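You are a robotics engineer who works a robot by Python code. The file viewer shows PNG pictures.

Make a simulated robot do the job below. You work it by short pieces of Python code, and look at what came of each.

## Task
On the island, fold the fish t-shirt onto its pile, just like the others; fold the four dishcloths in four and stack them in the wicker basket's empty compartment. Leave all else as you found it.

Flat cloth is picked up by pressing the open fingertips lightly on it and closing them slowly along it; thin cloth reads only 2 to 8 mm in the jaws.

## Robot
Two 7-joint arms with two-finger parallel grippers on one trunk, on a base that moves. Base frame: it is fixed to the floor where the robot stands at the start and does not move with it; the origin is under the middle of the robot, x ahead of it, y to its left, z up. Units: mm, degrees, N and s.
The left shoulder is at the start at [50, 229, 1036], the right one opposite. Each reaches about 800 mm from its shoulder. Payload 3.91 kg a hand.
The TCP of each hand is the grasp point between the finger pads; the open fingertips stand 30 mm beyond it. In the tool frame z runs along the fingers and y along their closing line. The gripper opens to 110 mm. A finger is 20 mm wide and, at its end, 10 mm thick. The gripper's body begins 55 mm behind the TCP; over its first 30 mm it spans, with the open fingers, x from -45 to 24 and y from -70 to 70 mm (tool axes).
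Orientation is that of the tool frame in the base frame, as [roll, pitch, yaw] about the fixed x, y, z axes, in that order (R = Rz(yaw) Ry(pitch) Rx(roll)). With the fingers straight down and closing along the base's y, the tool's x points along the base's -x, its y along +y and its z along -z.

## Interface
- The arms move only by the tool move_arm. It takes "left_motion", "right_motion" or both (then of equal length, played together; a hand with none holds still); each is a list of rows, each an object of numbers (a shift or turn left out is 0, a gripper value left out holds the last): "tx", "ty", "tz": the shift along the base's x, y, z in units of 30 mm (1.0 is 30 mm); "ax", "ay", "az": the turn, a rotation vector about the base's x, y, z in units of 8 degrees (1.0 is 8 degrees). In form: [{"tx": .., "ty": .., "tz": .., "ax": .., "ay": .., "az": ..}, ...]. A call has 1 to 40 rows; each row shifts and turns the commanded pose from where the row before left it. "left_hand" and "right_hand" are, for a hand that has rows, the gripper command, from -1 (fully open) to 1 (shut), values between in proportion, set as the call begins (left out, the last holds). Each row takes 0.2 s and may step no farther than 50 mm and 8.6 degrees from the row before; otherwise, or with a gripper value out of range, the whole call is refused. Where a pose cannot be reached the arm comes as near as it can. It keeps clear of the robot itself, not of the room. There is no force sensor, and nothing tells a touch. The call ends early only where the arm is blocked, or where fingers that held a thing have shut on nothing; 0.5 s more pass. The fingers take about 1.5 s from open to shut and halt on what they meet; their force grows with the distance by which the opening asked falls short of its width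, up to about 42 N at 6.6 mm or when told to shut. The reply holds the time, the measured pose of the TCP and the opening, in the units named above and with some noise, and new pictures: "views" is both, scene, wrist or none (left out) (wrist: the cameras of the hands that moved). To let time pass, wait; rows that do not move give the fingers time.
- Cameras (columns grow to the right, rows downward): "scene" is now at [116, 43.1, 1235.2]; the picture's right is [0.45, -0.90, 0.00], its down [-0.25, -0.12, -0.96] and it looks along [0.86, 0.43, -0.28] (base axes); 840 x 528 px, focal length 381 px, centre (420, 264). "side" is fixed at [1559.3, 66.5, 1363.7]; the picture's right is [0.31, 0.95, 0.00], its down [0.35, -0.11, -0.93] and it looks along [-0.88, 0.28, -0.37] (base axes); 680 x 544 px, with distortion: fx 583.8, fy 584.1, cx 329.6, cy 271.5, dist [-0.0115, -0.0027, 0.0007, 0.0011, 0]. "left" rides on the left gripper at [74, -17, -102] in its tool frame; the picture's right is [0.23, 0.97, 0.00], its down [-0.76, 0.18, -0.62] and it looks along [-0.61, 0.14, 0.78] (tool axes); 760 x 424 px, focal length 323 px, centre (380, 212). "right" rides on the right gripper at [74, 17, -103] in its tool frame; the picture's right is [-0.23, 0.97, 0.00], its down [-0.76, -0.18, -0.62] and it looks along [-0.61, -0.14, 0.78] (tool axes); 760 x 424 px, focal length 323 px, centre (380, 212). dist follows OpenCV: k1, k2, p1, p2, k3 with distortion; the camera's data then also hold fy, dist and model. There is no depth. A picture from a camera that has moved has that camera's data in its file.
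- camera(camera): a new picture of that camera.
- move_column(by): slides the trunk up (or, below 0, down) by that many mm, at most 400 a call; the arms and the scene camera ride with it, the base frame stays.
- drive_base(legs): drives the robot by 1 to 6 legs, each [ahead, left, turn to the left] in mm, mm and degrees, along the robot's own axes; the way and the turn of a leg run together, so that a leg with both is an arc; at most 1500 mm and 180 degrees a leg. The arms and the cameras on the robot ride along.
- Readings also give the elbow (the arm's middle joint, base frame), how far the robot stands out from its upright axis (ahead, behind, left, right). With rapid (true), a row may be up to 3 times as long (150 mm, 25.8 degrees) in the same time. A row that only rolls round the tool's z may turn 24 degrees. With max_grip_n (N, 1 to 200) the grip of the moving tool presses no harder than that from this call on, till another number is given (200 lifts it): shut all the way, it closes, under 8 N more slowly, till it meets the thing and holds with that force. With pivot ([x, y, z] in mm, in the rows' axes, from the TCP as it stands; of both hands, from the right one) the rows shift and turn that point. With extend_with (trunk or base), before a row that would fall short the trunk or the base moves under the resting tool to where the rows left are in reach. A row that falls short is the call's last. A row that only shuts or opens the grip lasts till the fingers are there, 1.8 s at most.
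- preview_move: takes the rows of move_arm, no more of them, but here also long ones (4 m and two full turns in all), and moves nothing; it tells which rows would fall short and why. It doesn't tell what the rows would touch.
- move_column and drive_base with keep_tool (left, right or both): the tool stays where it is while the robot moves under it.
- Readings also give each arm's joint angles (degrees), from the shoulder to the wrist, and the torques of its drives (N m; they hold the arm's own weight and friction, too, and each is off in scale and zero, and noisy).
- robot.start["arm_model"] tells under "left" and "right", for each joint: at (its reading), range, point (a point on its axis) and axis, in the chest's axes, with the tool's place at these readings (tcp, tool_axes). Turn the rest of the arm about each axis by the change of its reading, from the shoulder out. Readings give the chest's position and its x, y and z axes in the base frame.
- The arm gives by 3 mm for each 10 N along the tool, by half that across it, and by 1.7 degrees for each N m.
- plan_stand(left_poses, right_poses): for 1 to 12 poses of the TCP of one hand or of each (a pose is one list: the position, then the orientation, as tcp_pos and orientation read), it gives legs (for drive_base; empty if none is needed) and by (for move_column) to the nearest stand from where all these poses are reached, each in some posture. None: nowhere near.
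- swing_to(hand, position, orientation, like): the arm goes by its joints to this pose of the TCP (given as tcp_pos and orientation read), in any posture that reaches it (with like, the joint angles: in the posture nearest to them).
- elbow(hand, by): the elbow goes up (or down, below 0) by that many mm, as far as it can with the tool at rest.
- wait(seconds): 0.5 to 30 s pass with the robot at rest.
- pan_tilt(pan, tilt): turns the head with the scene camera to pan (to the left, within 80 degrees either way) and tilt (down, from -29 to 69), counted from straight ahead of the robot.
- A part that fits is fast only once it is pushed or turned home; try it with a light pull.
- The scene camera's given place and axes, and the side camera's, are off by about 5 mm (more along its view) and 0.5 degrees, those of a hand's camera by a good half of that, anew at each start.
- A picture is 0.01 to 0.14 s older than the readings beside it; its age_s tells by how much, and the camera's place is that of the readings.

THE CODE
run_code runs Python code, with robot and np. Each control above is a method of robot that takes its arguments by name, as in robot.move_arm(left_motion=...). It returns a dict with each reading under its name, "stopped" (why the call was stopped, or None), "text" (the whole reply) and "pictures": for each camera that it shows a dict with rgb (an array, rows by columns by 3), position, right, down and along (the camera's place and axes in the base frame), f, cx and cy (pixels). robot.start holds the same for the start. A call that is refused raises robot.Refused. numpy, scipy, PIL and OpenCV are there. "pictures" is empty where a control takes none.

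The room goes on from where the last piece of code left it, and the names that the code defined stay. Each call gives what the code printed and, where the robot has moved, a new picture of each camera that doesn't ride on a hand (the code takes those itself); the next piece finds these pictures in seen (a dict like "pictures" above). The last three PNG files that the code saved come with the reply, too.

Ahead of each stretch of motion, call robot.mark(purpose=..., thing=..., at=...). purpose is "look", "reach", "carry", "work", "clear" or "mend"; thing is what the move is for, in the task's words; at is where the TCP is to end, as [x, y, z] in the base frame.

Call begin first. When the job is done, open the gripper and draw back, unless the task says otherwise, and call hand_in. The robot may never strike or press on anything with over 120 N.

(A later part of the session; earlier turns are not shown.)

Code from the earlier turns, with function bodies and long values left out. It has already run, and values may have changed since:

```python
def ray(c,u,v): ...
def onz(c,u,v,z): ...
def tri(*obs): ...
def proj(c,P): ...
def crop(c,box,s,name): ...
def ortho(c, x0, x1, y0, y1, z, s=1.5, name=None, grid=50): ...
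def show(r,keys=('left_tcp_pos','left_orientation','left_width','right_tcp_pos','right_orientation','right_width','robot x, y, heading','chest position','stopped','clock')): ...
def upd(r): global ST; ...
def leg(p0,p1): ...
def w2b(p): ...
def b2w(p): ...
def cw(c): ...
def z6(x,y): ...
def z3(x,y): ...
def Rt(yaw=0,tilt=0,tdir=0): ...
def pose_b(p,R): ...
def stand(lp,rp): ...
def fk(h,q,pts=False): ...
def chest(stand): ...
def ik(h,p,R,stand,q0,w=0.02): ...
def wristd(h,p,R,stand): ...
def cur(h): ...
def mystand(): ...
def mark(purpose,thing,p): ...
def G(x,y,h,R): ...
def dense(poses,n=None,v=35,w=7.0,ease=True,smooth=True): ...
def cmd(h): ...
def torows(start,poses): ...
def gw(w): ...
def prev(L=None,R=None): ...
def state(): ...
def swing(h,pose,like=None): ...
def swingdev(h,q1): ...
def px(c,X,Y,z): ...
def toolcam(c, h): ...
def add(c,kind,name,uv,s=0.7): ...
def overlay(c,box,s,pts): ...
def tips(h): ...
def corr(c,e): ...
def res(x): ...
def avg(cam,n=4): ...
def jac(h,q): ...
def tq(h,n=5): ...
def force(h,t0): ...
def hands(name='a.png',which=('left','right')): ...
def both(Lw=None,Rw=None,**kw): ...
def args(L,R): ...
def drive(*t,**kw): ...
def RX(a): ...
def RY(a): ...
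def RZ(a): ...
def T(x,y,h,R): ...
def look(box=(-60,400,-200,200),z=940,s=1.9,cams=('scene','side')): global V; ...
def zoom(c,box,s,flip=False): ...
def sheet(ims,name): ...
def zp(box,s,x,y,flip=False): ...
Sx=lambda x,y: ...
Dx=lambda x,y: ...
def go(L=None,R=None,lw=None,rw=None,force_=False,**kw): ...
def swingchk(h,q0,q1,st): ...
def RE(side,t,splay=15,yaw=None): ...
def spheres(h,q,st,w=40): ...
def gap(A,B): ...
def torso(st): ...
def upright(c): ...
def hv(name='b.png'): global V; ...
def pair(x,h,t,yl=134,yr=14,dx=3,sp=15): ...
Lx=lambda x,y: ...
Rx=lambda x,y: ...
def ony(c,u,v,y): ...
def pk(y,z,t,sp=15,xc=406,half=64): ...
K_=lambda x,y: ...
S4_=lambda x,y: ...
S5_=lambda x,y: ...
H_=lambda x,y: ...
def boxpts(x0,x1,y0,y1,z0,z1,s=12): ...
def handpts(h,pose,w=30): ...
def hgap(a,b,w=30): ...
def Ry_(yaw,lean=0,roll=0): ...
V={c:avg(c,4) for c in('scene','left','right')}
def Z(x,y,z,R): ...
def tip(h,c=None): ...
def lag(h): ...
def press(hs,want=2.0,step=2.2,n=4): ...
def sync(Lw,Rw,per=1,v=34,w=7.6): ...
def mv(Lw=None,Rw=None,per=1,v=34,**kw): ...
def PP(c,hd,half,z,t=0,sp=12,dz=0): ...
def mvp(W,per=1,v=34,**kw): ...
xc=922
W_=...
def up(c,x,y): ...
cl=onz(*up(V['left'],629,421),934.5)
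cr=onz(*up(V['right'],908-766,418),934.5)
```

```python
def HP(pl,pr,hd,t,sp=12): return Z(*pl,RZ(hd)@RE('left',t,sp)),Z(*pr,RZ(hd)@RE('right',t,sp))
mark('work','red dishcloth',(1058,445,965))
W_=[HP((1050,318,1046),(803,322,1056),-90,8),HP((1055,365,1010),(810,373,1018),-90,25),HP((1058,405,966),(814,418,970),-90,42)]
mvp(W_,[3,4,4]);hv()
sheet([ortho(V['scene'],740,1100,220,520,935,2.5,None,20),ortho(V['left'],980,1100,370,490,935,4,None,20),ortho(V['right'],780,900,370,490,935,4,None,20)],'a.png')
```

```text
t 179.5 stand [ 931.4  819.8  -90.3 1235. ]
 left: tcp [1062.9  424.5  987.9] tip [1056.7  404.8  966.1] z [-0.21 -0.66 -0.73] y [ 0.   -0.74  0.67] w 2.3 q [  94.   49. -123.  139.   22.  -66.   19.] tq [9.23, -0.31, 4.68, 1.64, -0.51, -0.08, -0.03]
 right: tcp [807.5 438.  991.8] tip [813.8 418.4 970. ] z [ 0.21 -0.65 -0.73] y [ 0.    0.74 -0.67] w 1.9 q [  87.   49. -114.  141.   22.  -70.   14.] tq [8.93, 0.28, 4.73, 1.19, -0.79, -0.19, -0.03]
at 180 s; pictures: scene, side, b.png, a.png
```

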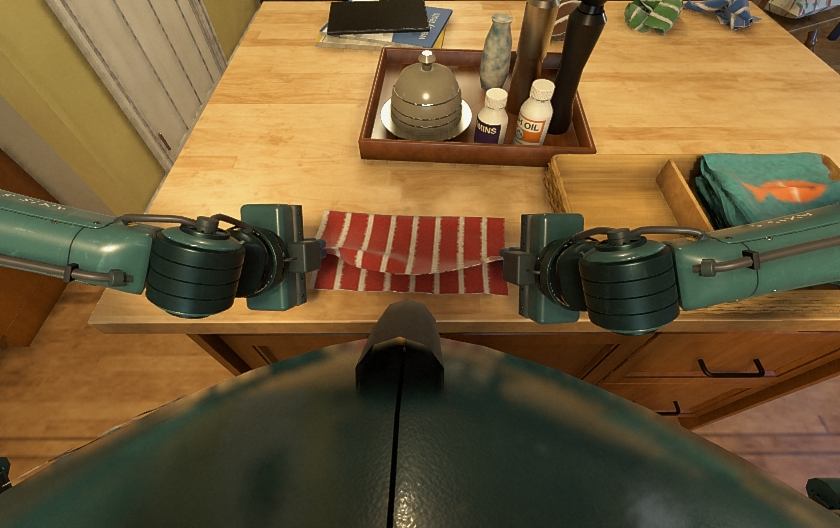

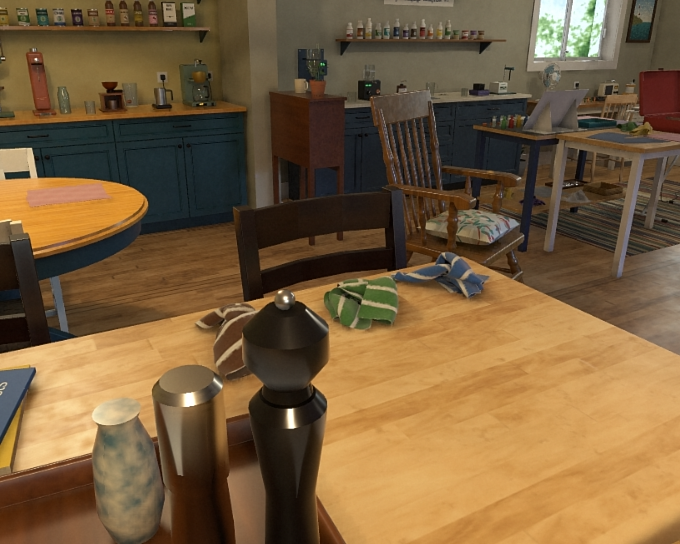

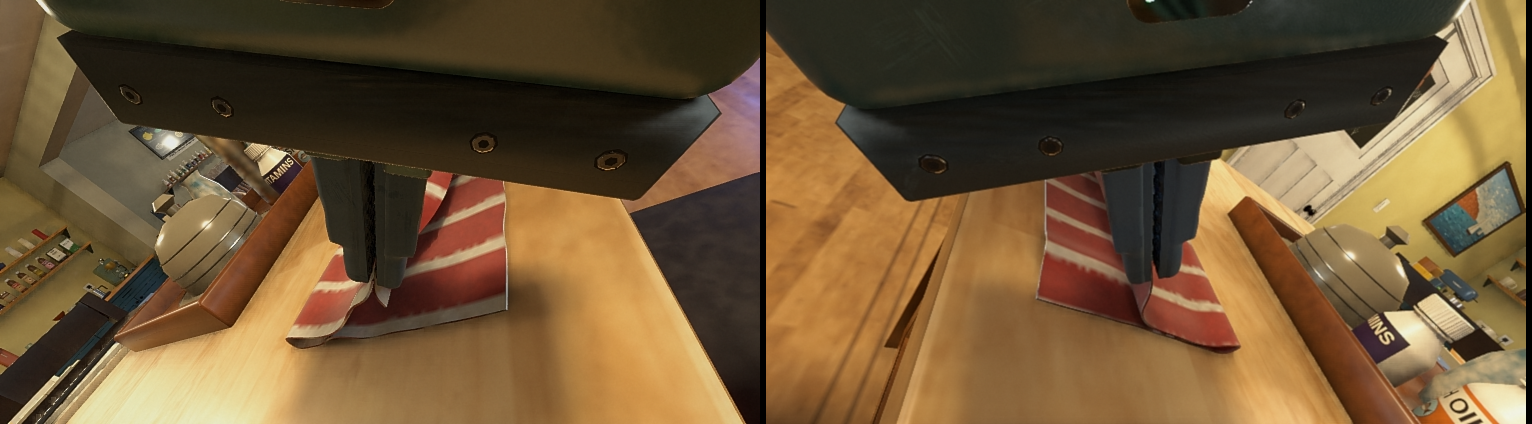

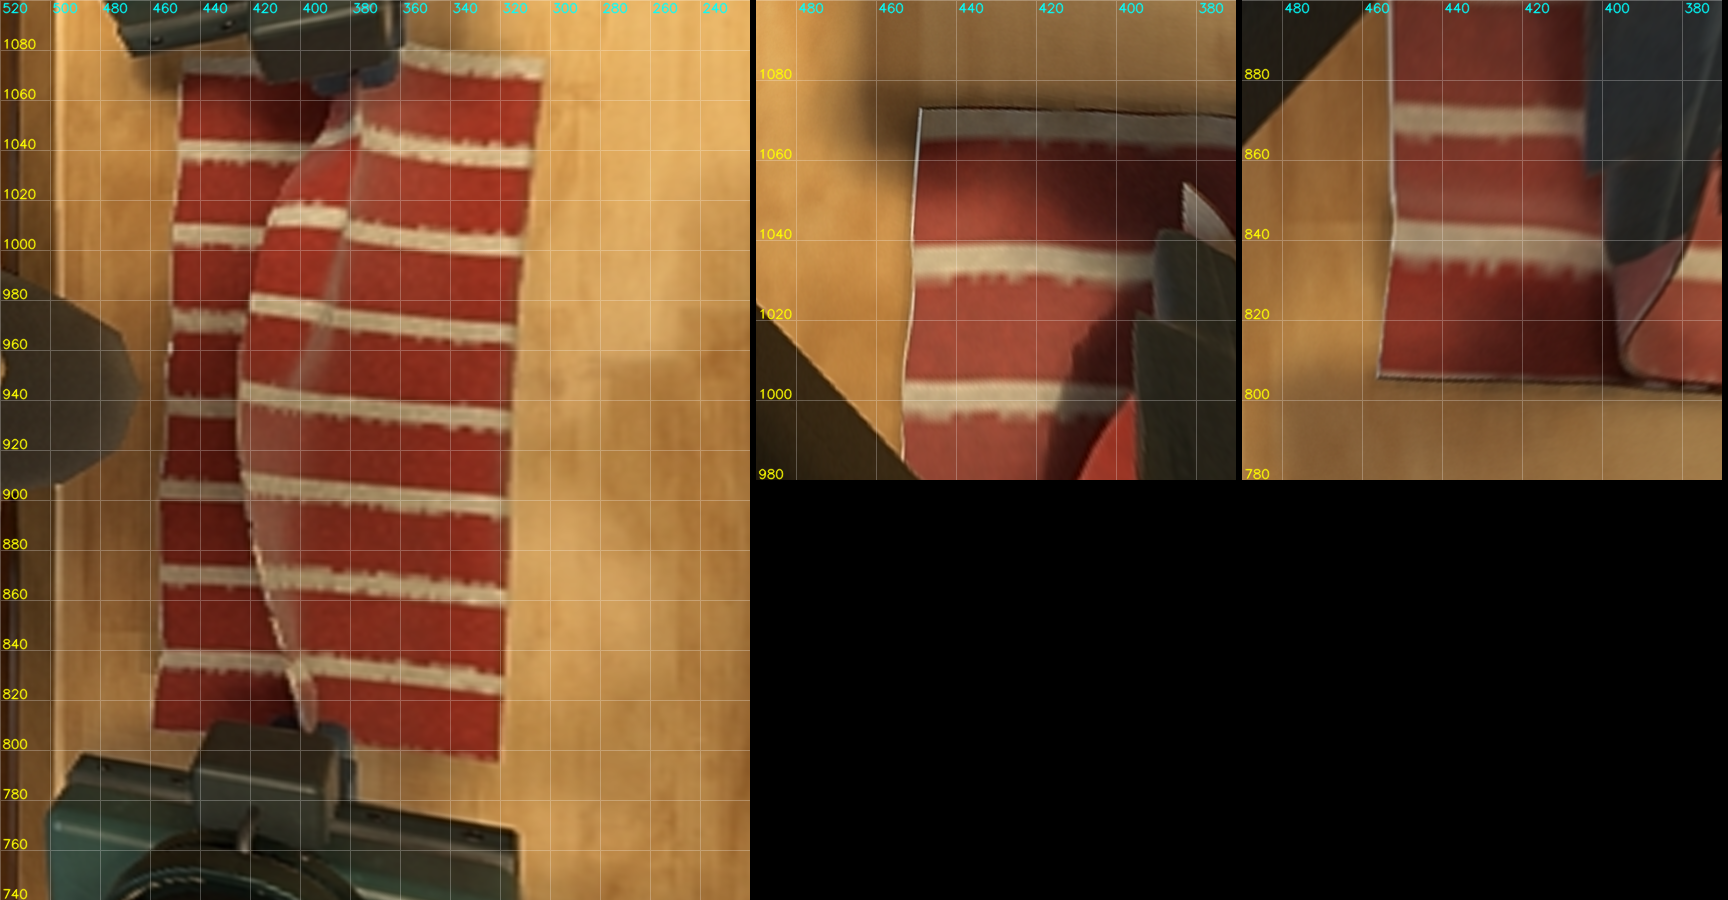

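```python
mvp([HP((1059,423,948),(812,444,948),-90,40)],3,quiet=True)
mark('clear','red dishcloth',(1060,450,1040))
mvp([HP((1059,424,949),(812,445,949),-90,40),HP((1061,446,953),(810,462,953),-90,32),HP((1064,456,985),(806,466,985),-90,20),HP((1075,440,1050),(800,440,1050),-90,8)],[1,3,2,3],lw=20,rw=20);hv()
sheet([ortho(V['scene'],760,1120,260,500,937,3,None,20)],'a.png')
```

```text
t 183.0 stand [ 931.5  819.3  -90.3 1235.8]
 left: tcp [1080.7  443.4 1079.3] tip [1074.3  439.2 1050.3] z [-0.21 -0.14 -0.97] y [-0.   -0.99  0.14] w 20.4 q [ 117.   52. -115.  128.   97.  -64.  -18.] tq [8.61, -1.61, 5.2, -0.62, -0.12, 0.25, 0.07]
 right: tcp [ 793.2  444.4 1079.4] tip [ 799.4  440.2 1050.4] z [ 0.21 -0.14 -0.97] y [ 0.    0.99 -0.14] w 19.9 q [ 106.   51. -102.  128.   94.  -71.  -15.] tq [9.56, -0.54, 5.1, -0.9, -0.28, 0.13, 0.03]
at 183 s; pictures: scene, side, b.png, a.png
```

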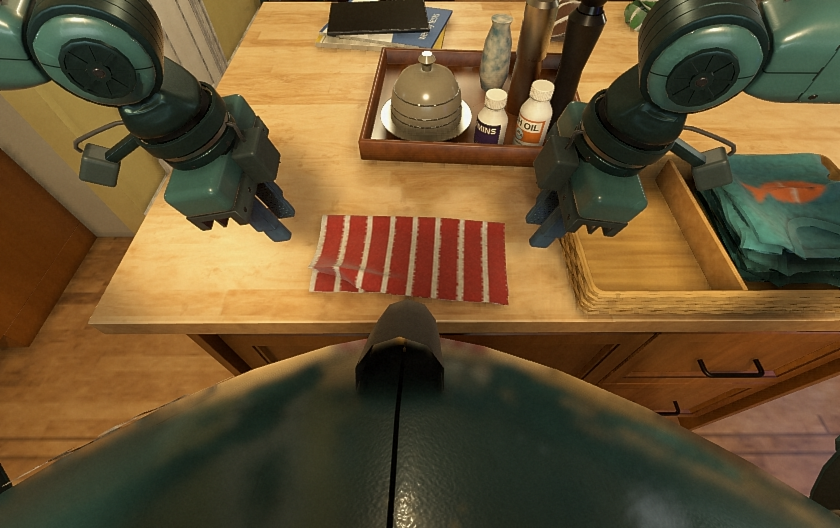

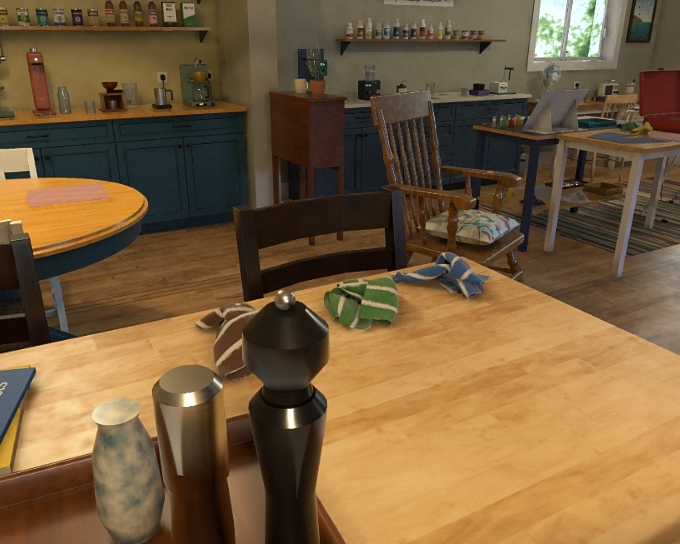

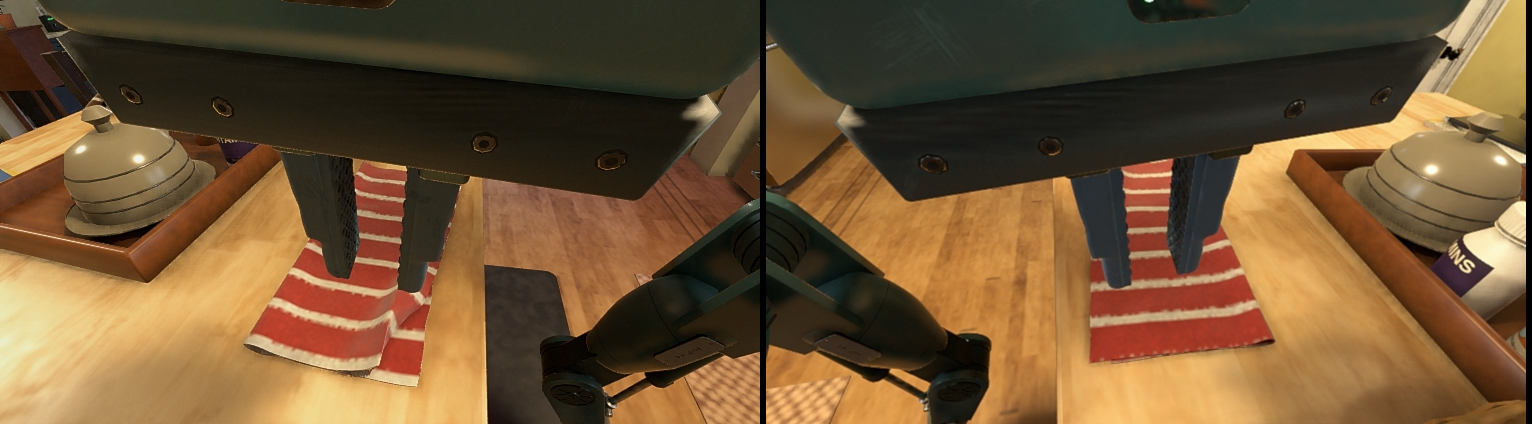

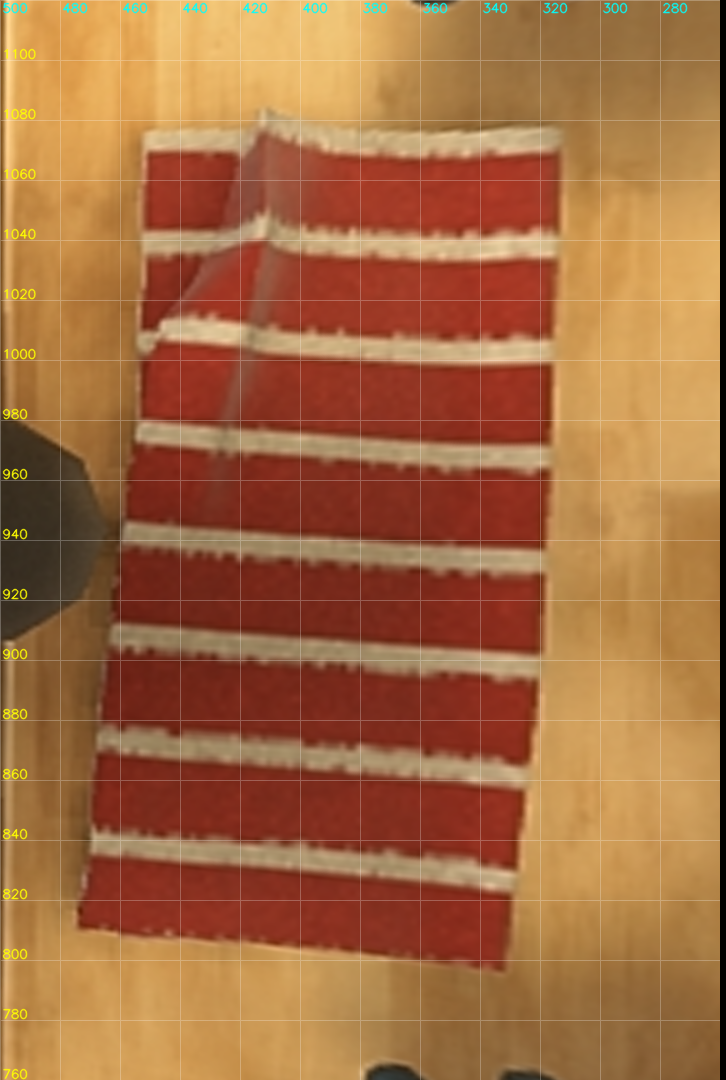

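```python
V={c:avg(c,8) for c in('scene','left','right')}
sheet([zoom(V['left'],(290,260,450,400),6,True),zoom(V['scene'],(300,240,400,305),8)],'a.png')
```

```text
at 183 s; pictures: a.png
```

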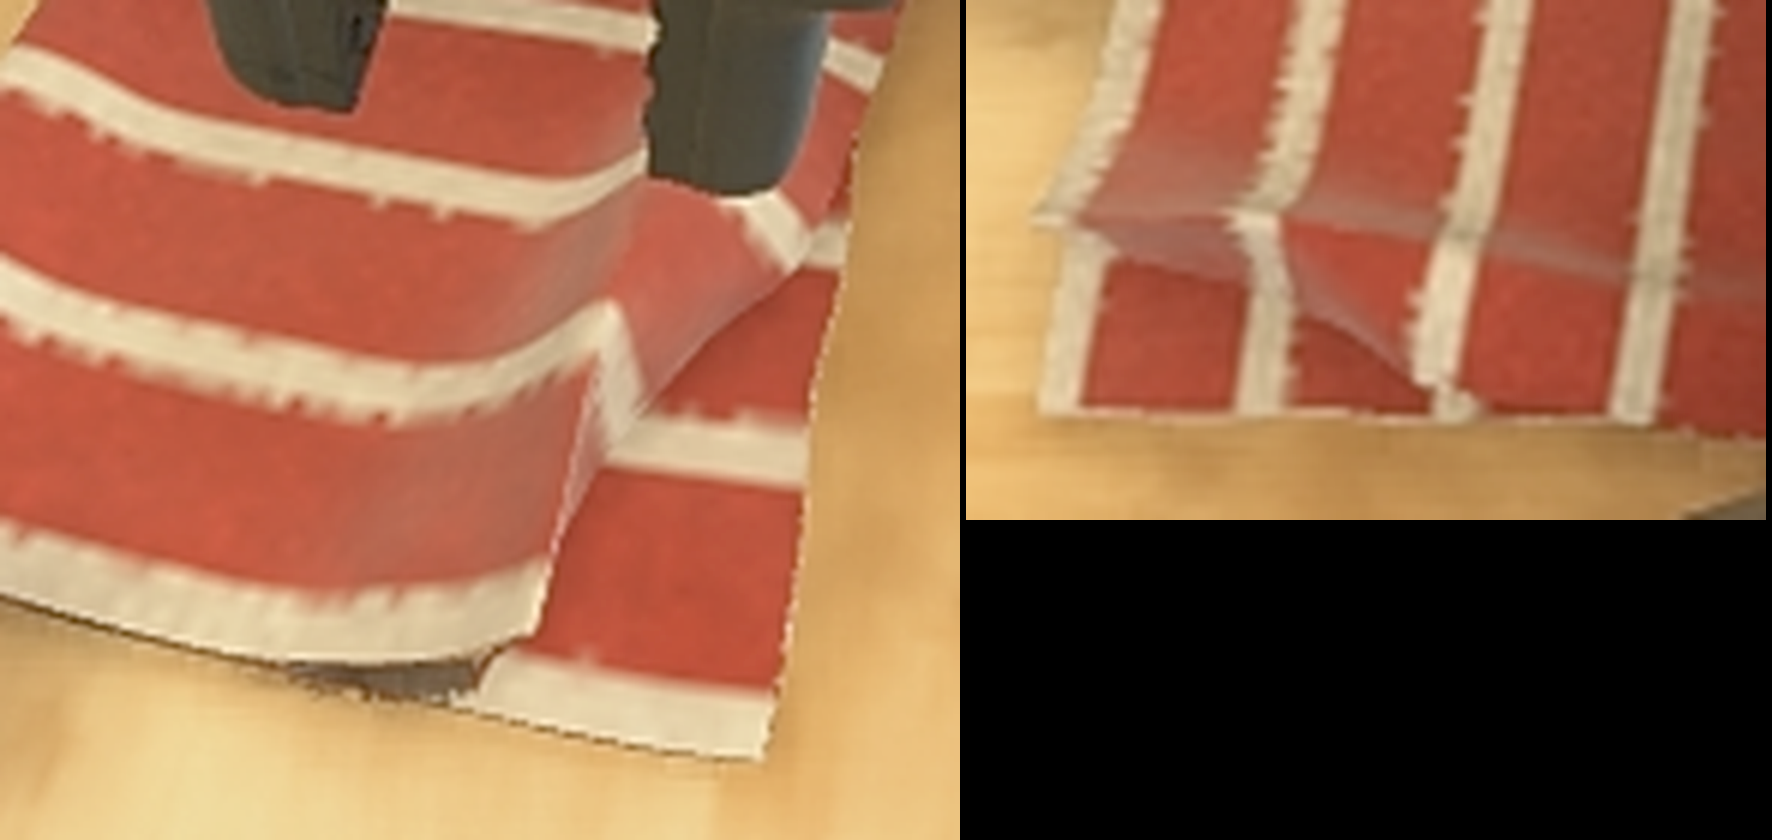

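```python
sR=V['scene']
print('dome top',tri((sR,428,54),up(V['right'],1490-766,122)),'bottle',tri((sR,495,93),up(V['right'],1528-766,210)))
def HQ(pl,pr,hd,t=0,sl=15,sr=15): return Z(*pl,RZ(hd)@RE('left',t,sl)),Z(*pr,RZ(hd)@RE('right',t,sr))
gq=HQ((939,443,936),(931,333,935),-4,0,23,7);print(hgap(*gq,36))
mark('reach','red dishcloth',gq[0][0])
drive((690,820,-55));r=upd(robot.pan_tilt(pan=0,tilt=55)) if False else None
state()
W_=[HQ((939,446,990),(931,333,990),-4,0,23,7)]
L_,R_=sync([a for a,b in W_],[b for a,b in W_]);prev(L_,R_)
print(min(hgap(a,b,36) for a,b in zip(L_,R_)))
```

```text
dome top (array([ 910. ,   80.7, 1067.7]), [1.2, 1.2]) bottle (array([ 808.7,  166.3, 1048.8]), [0.4, 0.4])
68
stand (np.float64(695.1), np.float64(821.7), -55.2, np.float64(1235.8)) None None
 left: tcp [1033.   599.5 1078.6] tip [1030.2  592.5 1049.6] z [-0.09 -0.23 -0.97] y [ 0.57 -0.81  0.14] w 20.4 q [ 117.   52. -115.  128.   97.  -64.  -18.] tq [9.01, -2.46, 5.57, -1.19, 0.02, 0.21, -0.03]
 right: tcp [ 797.   435.1 1079. ] tip [ 804.5  435.3 1050. ] z [ 0.25  0.01 -0.97] y [-0.57  0.81 -0.14] w 19.9 q [ 106.   51. -102.  128.   94.  -71.  -15.] tq [9.78, -0.65, 5.39, -1.24, -0.14, 0.15, -0.03]
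PREVIEW every row is in reach
71
at 186 s; pictures: scene, side
```

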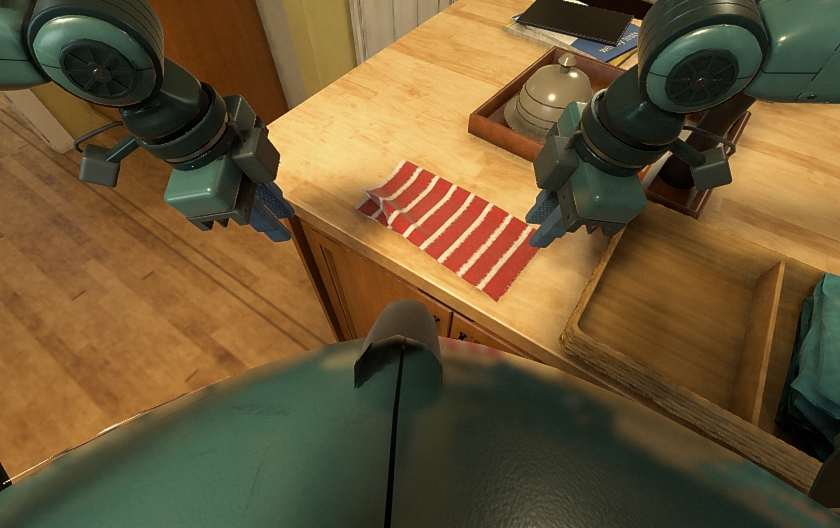

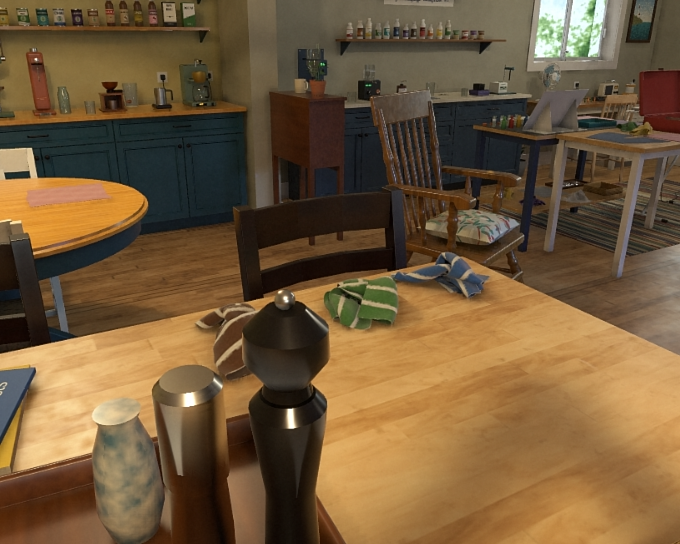

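```python
go(L_,R_,lw=36,rw=36);hv()
sheet([ortho(V['left'],790,1090,300,490,936,2.8,None,20),ortho(V['right'],790,1090,300,490,936,2.8,None,20)],'a.png')
```

```text
t 187.6 stand [ 694.3  821.8  -55.2 1234.9]
 left: tcp [ 939.4  458.3 1017.8] tip [938.6 446.5 990.2] z [-0.03 -0.39 -0.92] y [ 1.   -0.07 -0.  ] w 36.3 q [ 104.   20. -113.  110.   76.  -55.   57.] tq [12.11, 0.55, 6.2, -0.31, -0.29, 0.28, 0.04]
 right: tcp [ 930.1  330.3 1019.4] tip [930.3 334.2 989.7] z [ 0.01  0.13 -0.99] y [-1.    0.07  0.  ] w 35.9 q [  93.   19. -101.   69.  104.  -82.  -93.] tq [16.04, 0.7, 5.66, -0.93, -0.09, 0.02, 0.02]
at 188 s; pictures: scene, side, b.png, a.png
```

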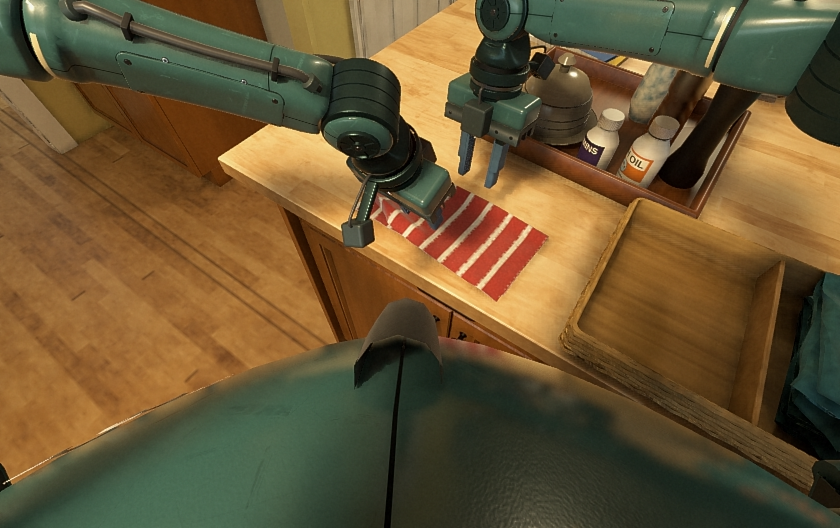

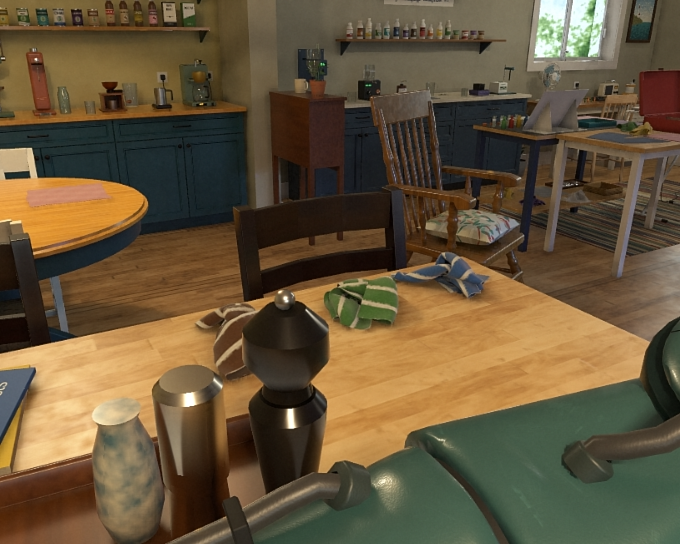

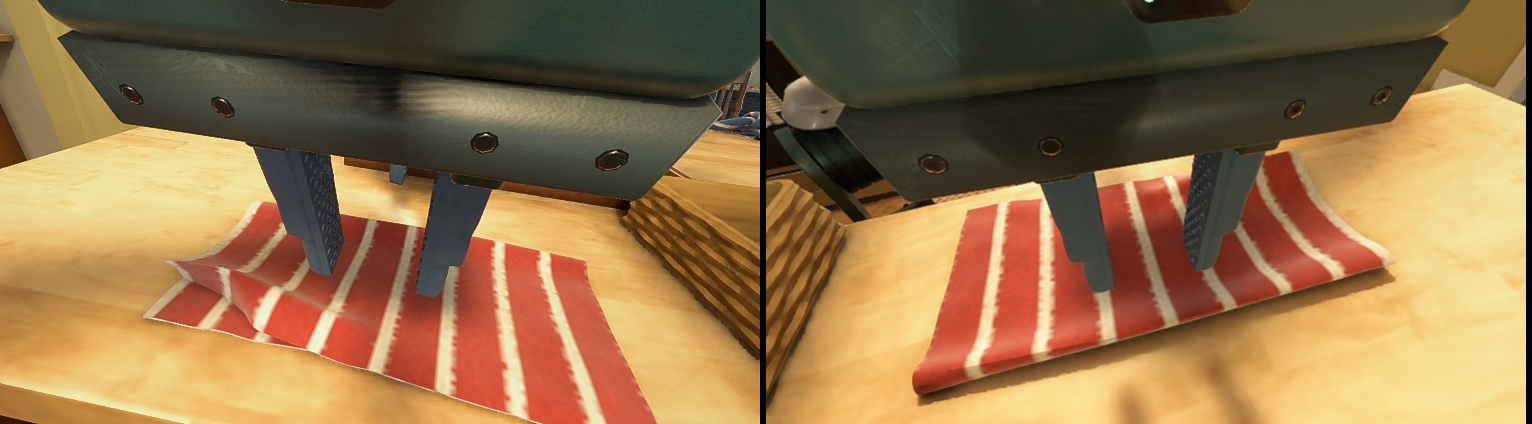

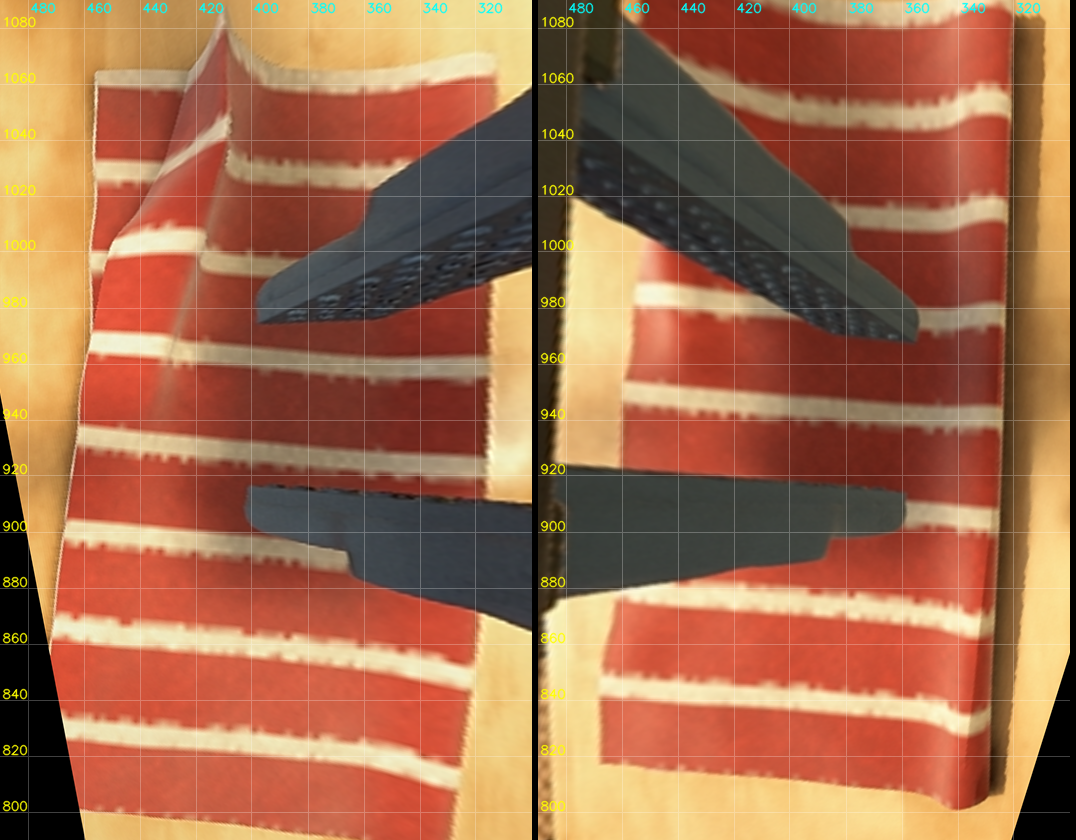

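```python
f=lambda dz:HQ((936,442,935.5+dz),(944,339,933+dz),-4,0,23,7)
mark('reach','red dishcloth',f(0)[0][0])
mvp([f(22),f(8),f(0)],[2,2,2]);press(['left','right'])
mark('work','red dishcloth',f(0)[0][0])
go(lw=0,rw=0);hv()
```

```text
left off by [-0.8  0.2  2.3]
   right off by [-0.4 -0.1  3.9]
t 189.0 stand [ 693.8  822.3  -55.2 1235.5]
 left: tcp [936.1 453.9 965.4] tip [935.2 442.1 937.8] z [-0.03 -0.39 -0.92] y [ 1.   -0.07 -0.  ] w 36.3 q [  98.   18. -117.  107.   68.  -51.   60.] tq [10.54, -0.43, 4.72, -0.25, -0.1, 0.25, 0.09]
 right: tcp [943.3 335.2 966.7] tip [943.7 338.8 936.9] z [ 0.01  0.12 -0.99] y [-1.    0.07 -0.01] w 35.7 q [  88.   16. -102.   65.  100.  -78.  -94.] tq [11.68, 0.01, 3.88, -0.68, -0.05, 0.2, -0.08]
press {'left': (2.3, np.float64(937.8)), 'right': (3.9, np.float64(936.9))}
   left off by [-1.2  0.4  2.8]
   right off by [-0.2  0.4  4.2]
t 191.1 stand [ 693.9  822.5  -55.2 1235.3]
 left: tcp [935.6 454.1 965.9] tip [934.8 442.3 938.3] z [-0.03 -0.39 -0.92] y [ 1.   -0.07  0.  ] w 2.9 q [  98.   18. -116.  107.   68.  -51.   61.] tq [10.08, 0.14, 3.78, -0.08, 0.14, -0.25, 0.0]
 right: tcp [943.5 335.8 967. ] tip [944.  339.5 937.2] z [ 0.01  0.12 -0.99] y [-1.    0.07 -0.01] w 2.1 q [  88.   16. -102.   65.  100.  -78.  -94.] tq [12.17, 0.27, 3.2, -1.03, -0.33, 0.01, -0.02]
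at 191 s; pictures: scene, side, b.png
```

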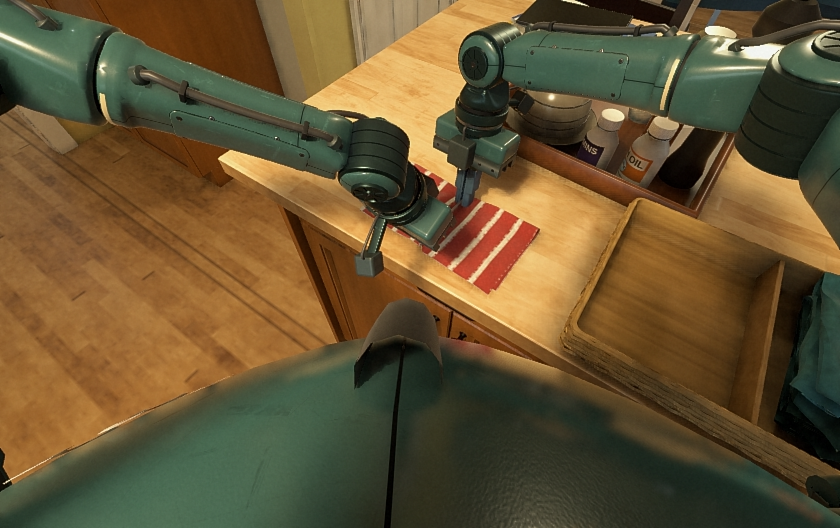

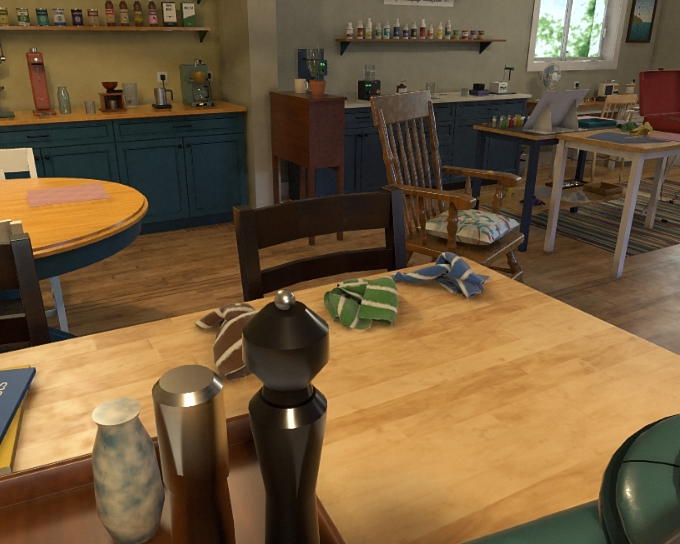

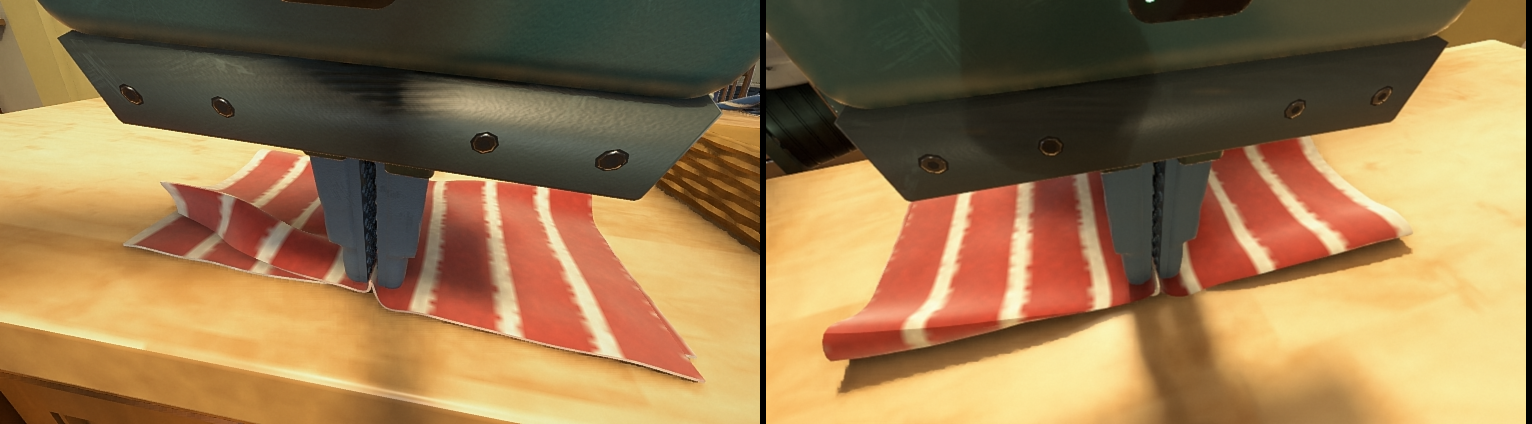

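```python
mark('carry','red dishcloth',(670,400,1150))
W_=[HQ((935,442,975),(944,339.5,974),-4,0,22,8),HQ((940,446,1050),(936,344,1050),-10,0,19,11),PP((935,420),-35,50.5,1110,0,15),PP((930,460),-55,50,1140,0,15)]
mvp(W_,[3,4,4,3]);hv('a.png')
drive((622,830,-90));state();hv()
```

```text
left off by [-2.4  0.3  1.2]
   right off by [0.7 2.3 0.8]
t 194.3 stand [ 694.3  822.   -55.2 1235.4]
 left: tcp [ 974.9  493.4 1170.2] tip [ 968.3  488.8 1141.3] z [-0.22 -0.15 -0.96] y [ 0.57 -0.82 -0.  ] w 2.9 q [110.  30. -94. 101. 114. -79. -20.] tq [11.85, 2.18, 4.95, -2.03, -0.46, -1.19, -0.05]
 right: tcp [ 883.4  429.2 1169.8] tip [ 890.1  433.7 1140.9] z [ 0.22  0.15 -0.96] y [-0.57  0.82 -0.01] w 2.1 q [112.  35. -96. 103. 115. -78. -23.] tq [11.84, 2.17, 4.63, -3.0, -0.4, -1.26, -0.04]
stand (np.float64(624.6), np.float64(829.7), -90.7, np.float64(1235.2)) None None
 left: tcp [ 663.4  399.3 1169.8] tip [ 655.4  399.4 1140.9] z [-0.27  0.   -0.96] y [-0.01 -1.   -0.  ] w 2.9 q [110.  30. -94. 101. 114. -79. -20.] tq [11.86, 2.39, 5.17, -1.96, -0.46, -1.01, -0.05]
 right: tcp [ 551.3  399.7 1169.4] tip [ 559.4  399.6 1140.5] z [ 0.27 -0.   -0.96] y [ 0.01  1.   -0.  ] w 2.1 q [112.  35. -96. 103. 115. -78. -23.] tq [12.29, 1.6, 4.46, -2.85, -0.42, -1.2, -0.05]
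at 198 s; pictures: scene, side, a.png, b.png
```

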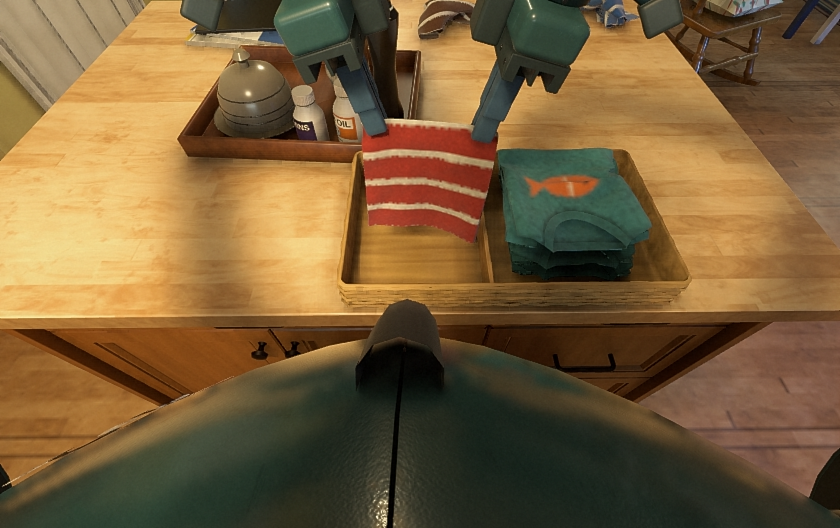

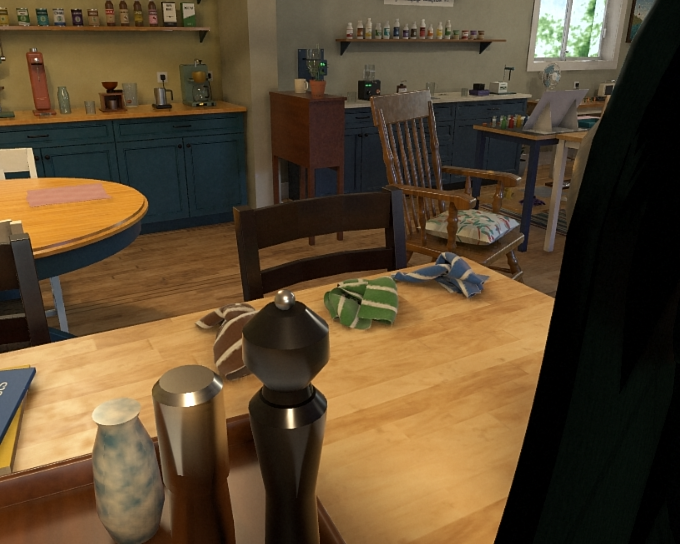

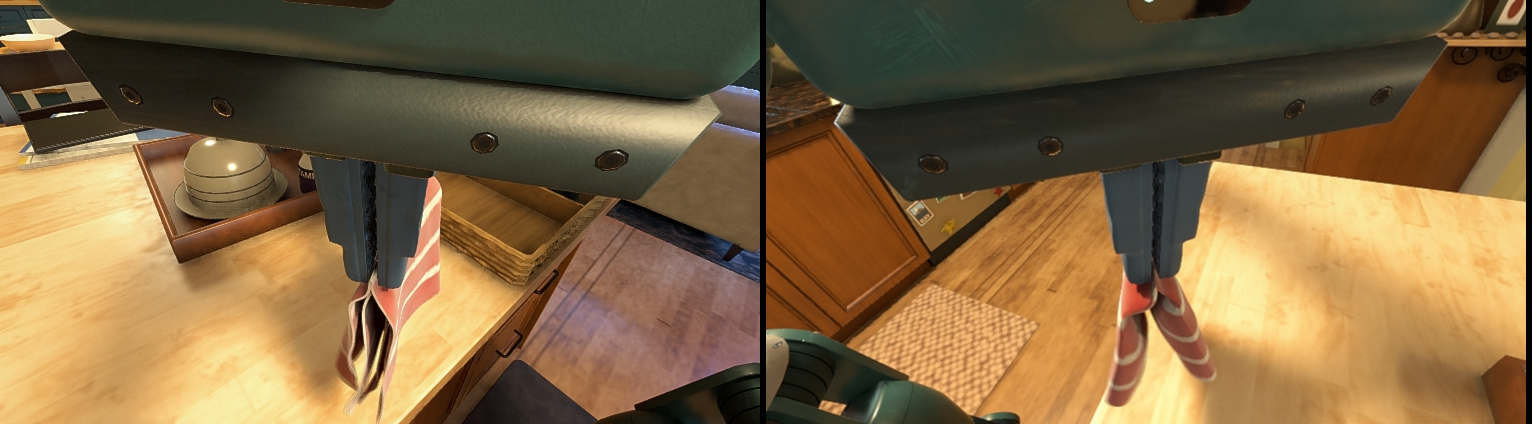

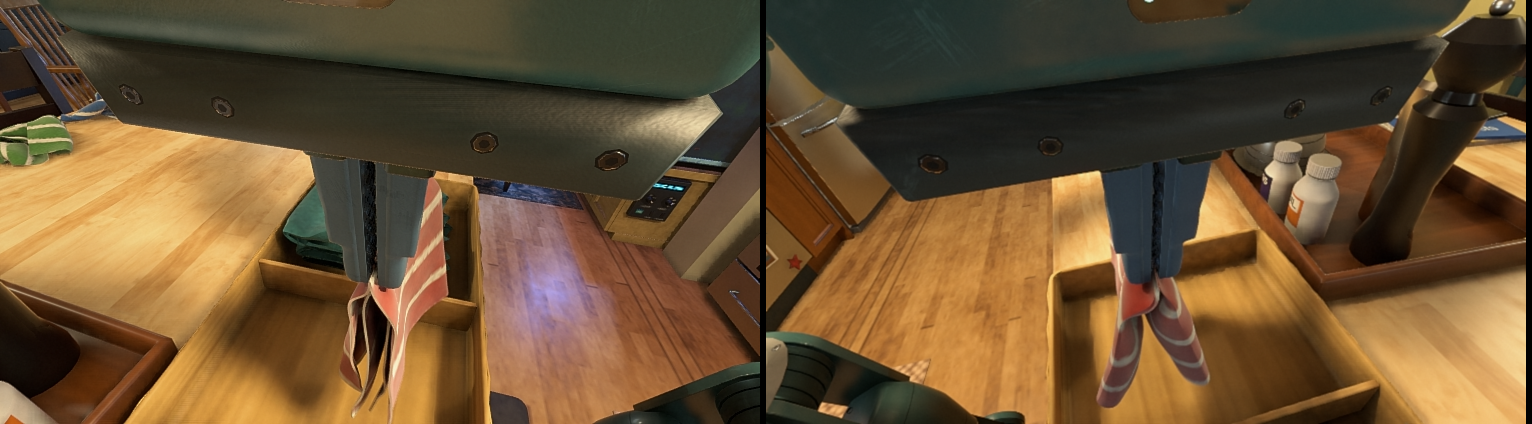

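```python
sheet([zoom(V['left'],(300,260,460,424),5,True)],'a.png')
xc=617
def lay(ys,zf,L=114,half=46,xc=617):
    y0=ys-L-3
    return [PP((xc,y0-22),-90,half,zf+L+22,0,15),PP((xc,y0-16),-90,half,zf+L+2,0,15),PP((xc,y0+22),-90,half,zf+L-9,6,15),PP((xc,y0+68),-90,half,zf+L*.72,16,15),PP((xc,ys-16),-90,half,zf+46,26,15),PP((xc,ys),-90,half,zf+19,32,15)]
W_=lay(402,938)
mark('carry','red dishcloth',W_[-1][0][0])
mvp(W_,[6,2,3,3,3,3]);hv()
sheet([zoom(V['scene'],(330,140,510,300),5)],'c.png')
```

```text
t 202.2 stand [ 624.1  830.   -90.8 1237.6]
 left: tcp [669.8 417.8 982.5] tip [662.  402.6 957.9] z [-0.26 -0.51 -0.82] y [-0.   -0.85  0.53] w 2.7 q [  92.   33. -114.  126.   41.  -62.   17.] tq [10.61, 0.03, 5.57, 0.89, -0.48, -0.07, -0.02]
 right: tcp [562.3 418.2 981.4] tip [570.  402.8 956.9] z [ 0.26 -0.51 -0.82] y [ 0.    0.85 -0.53] w 2.1 q [  94.   34. -116.  127.   40.  -60.   16.] tq [11.05, 0.73, 5.29, 0.23, -0.45, -0.04, -0.1]
at 202 s; pictures: scene, side, a.png, b.png, c.png
```

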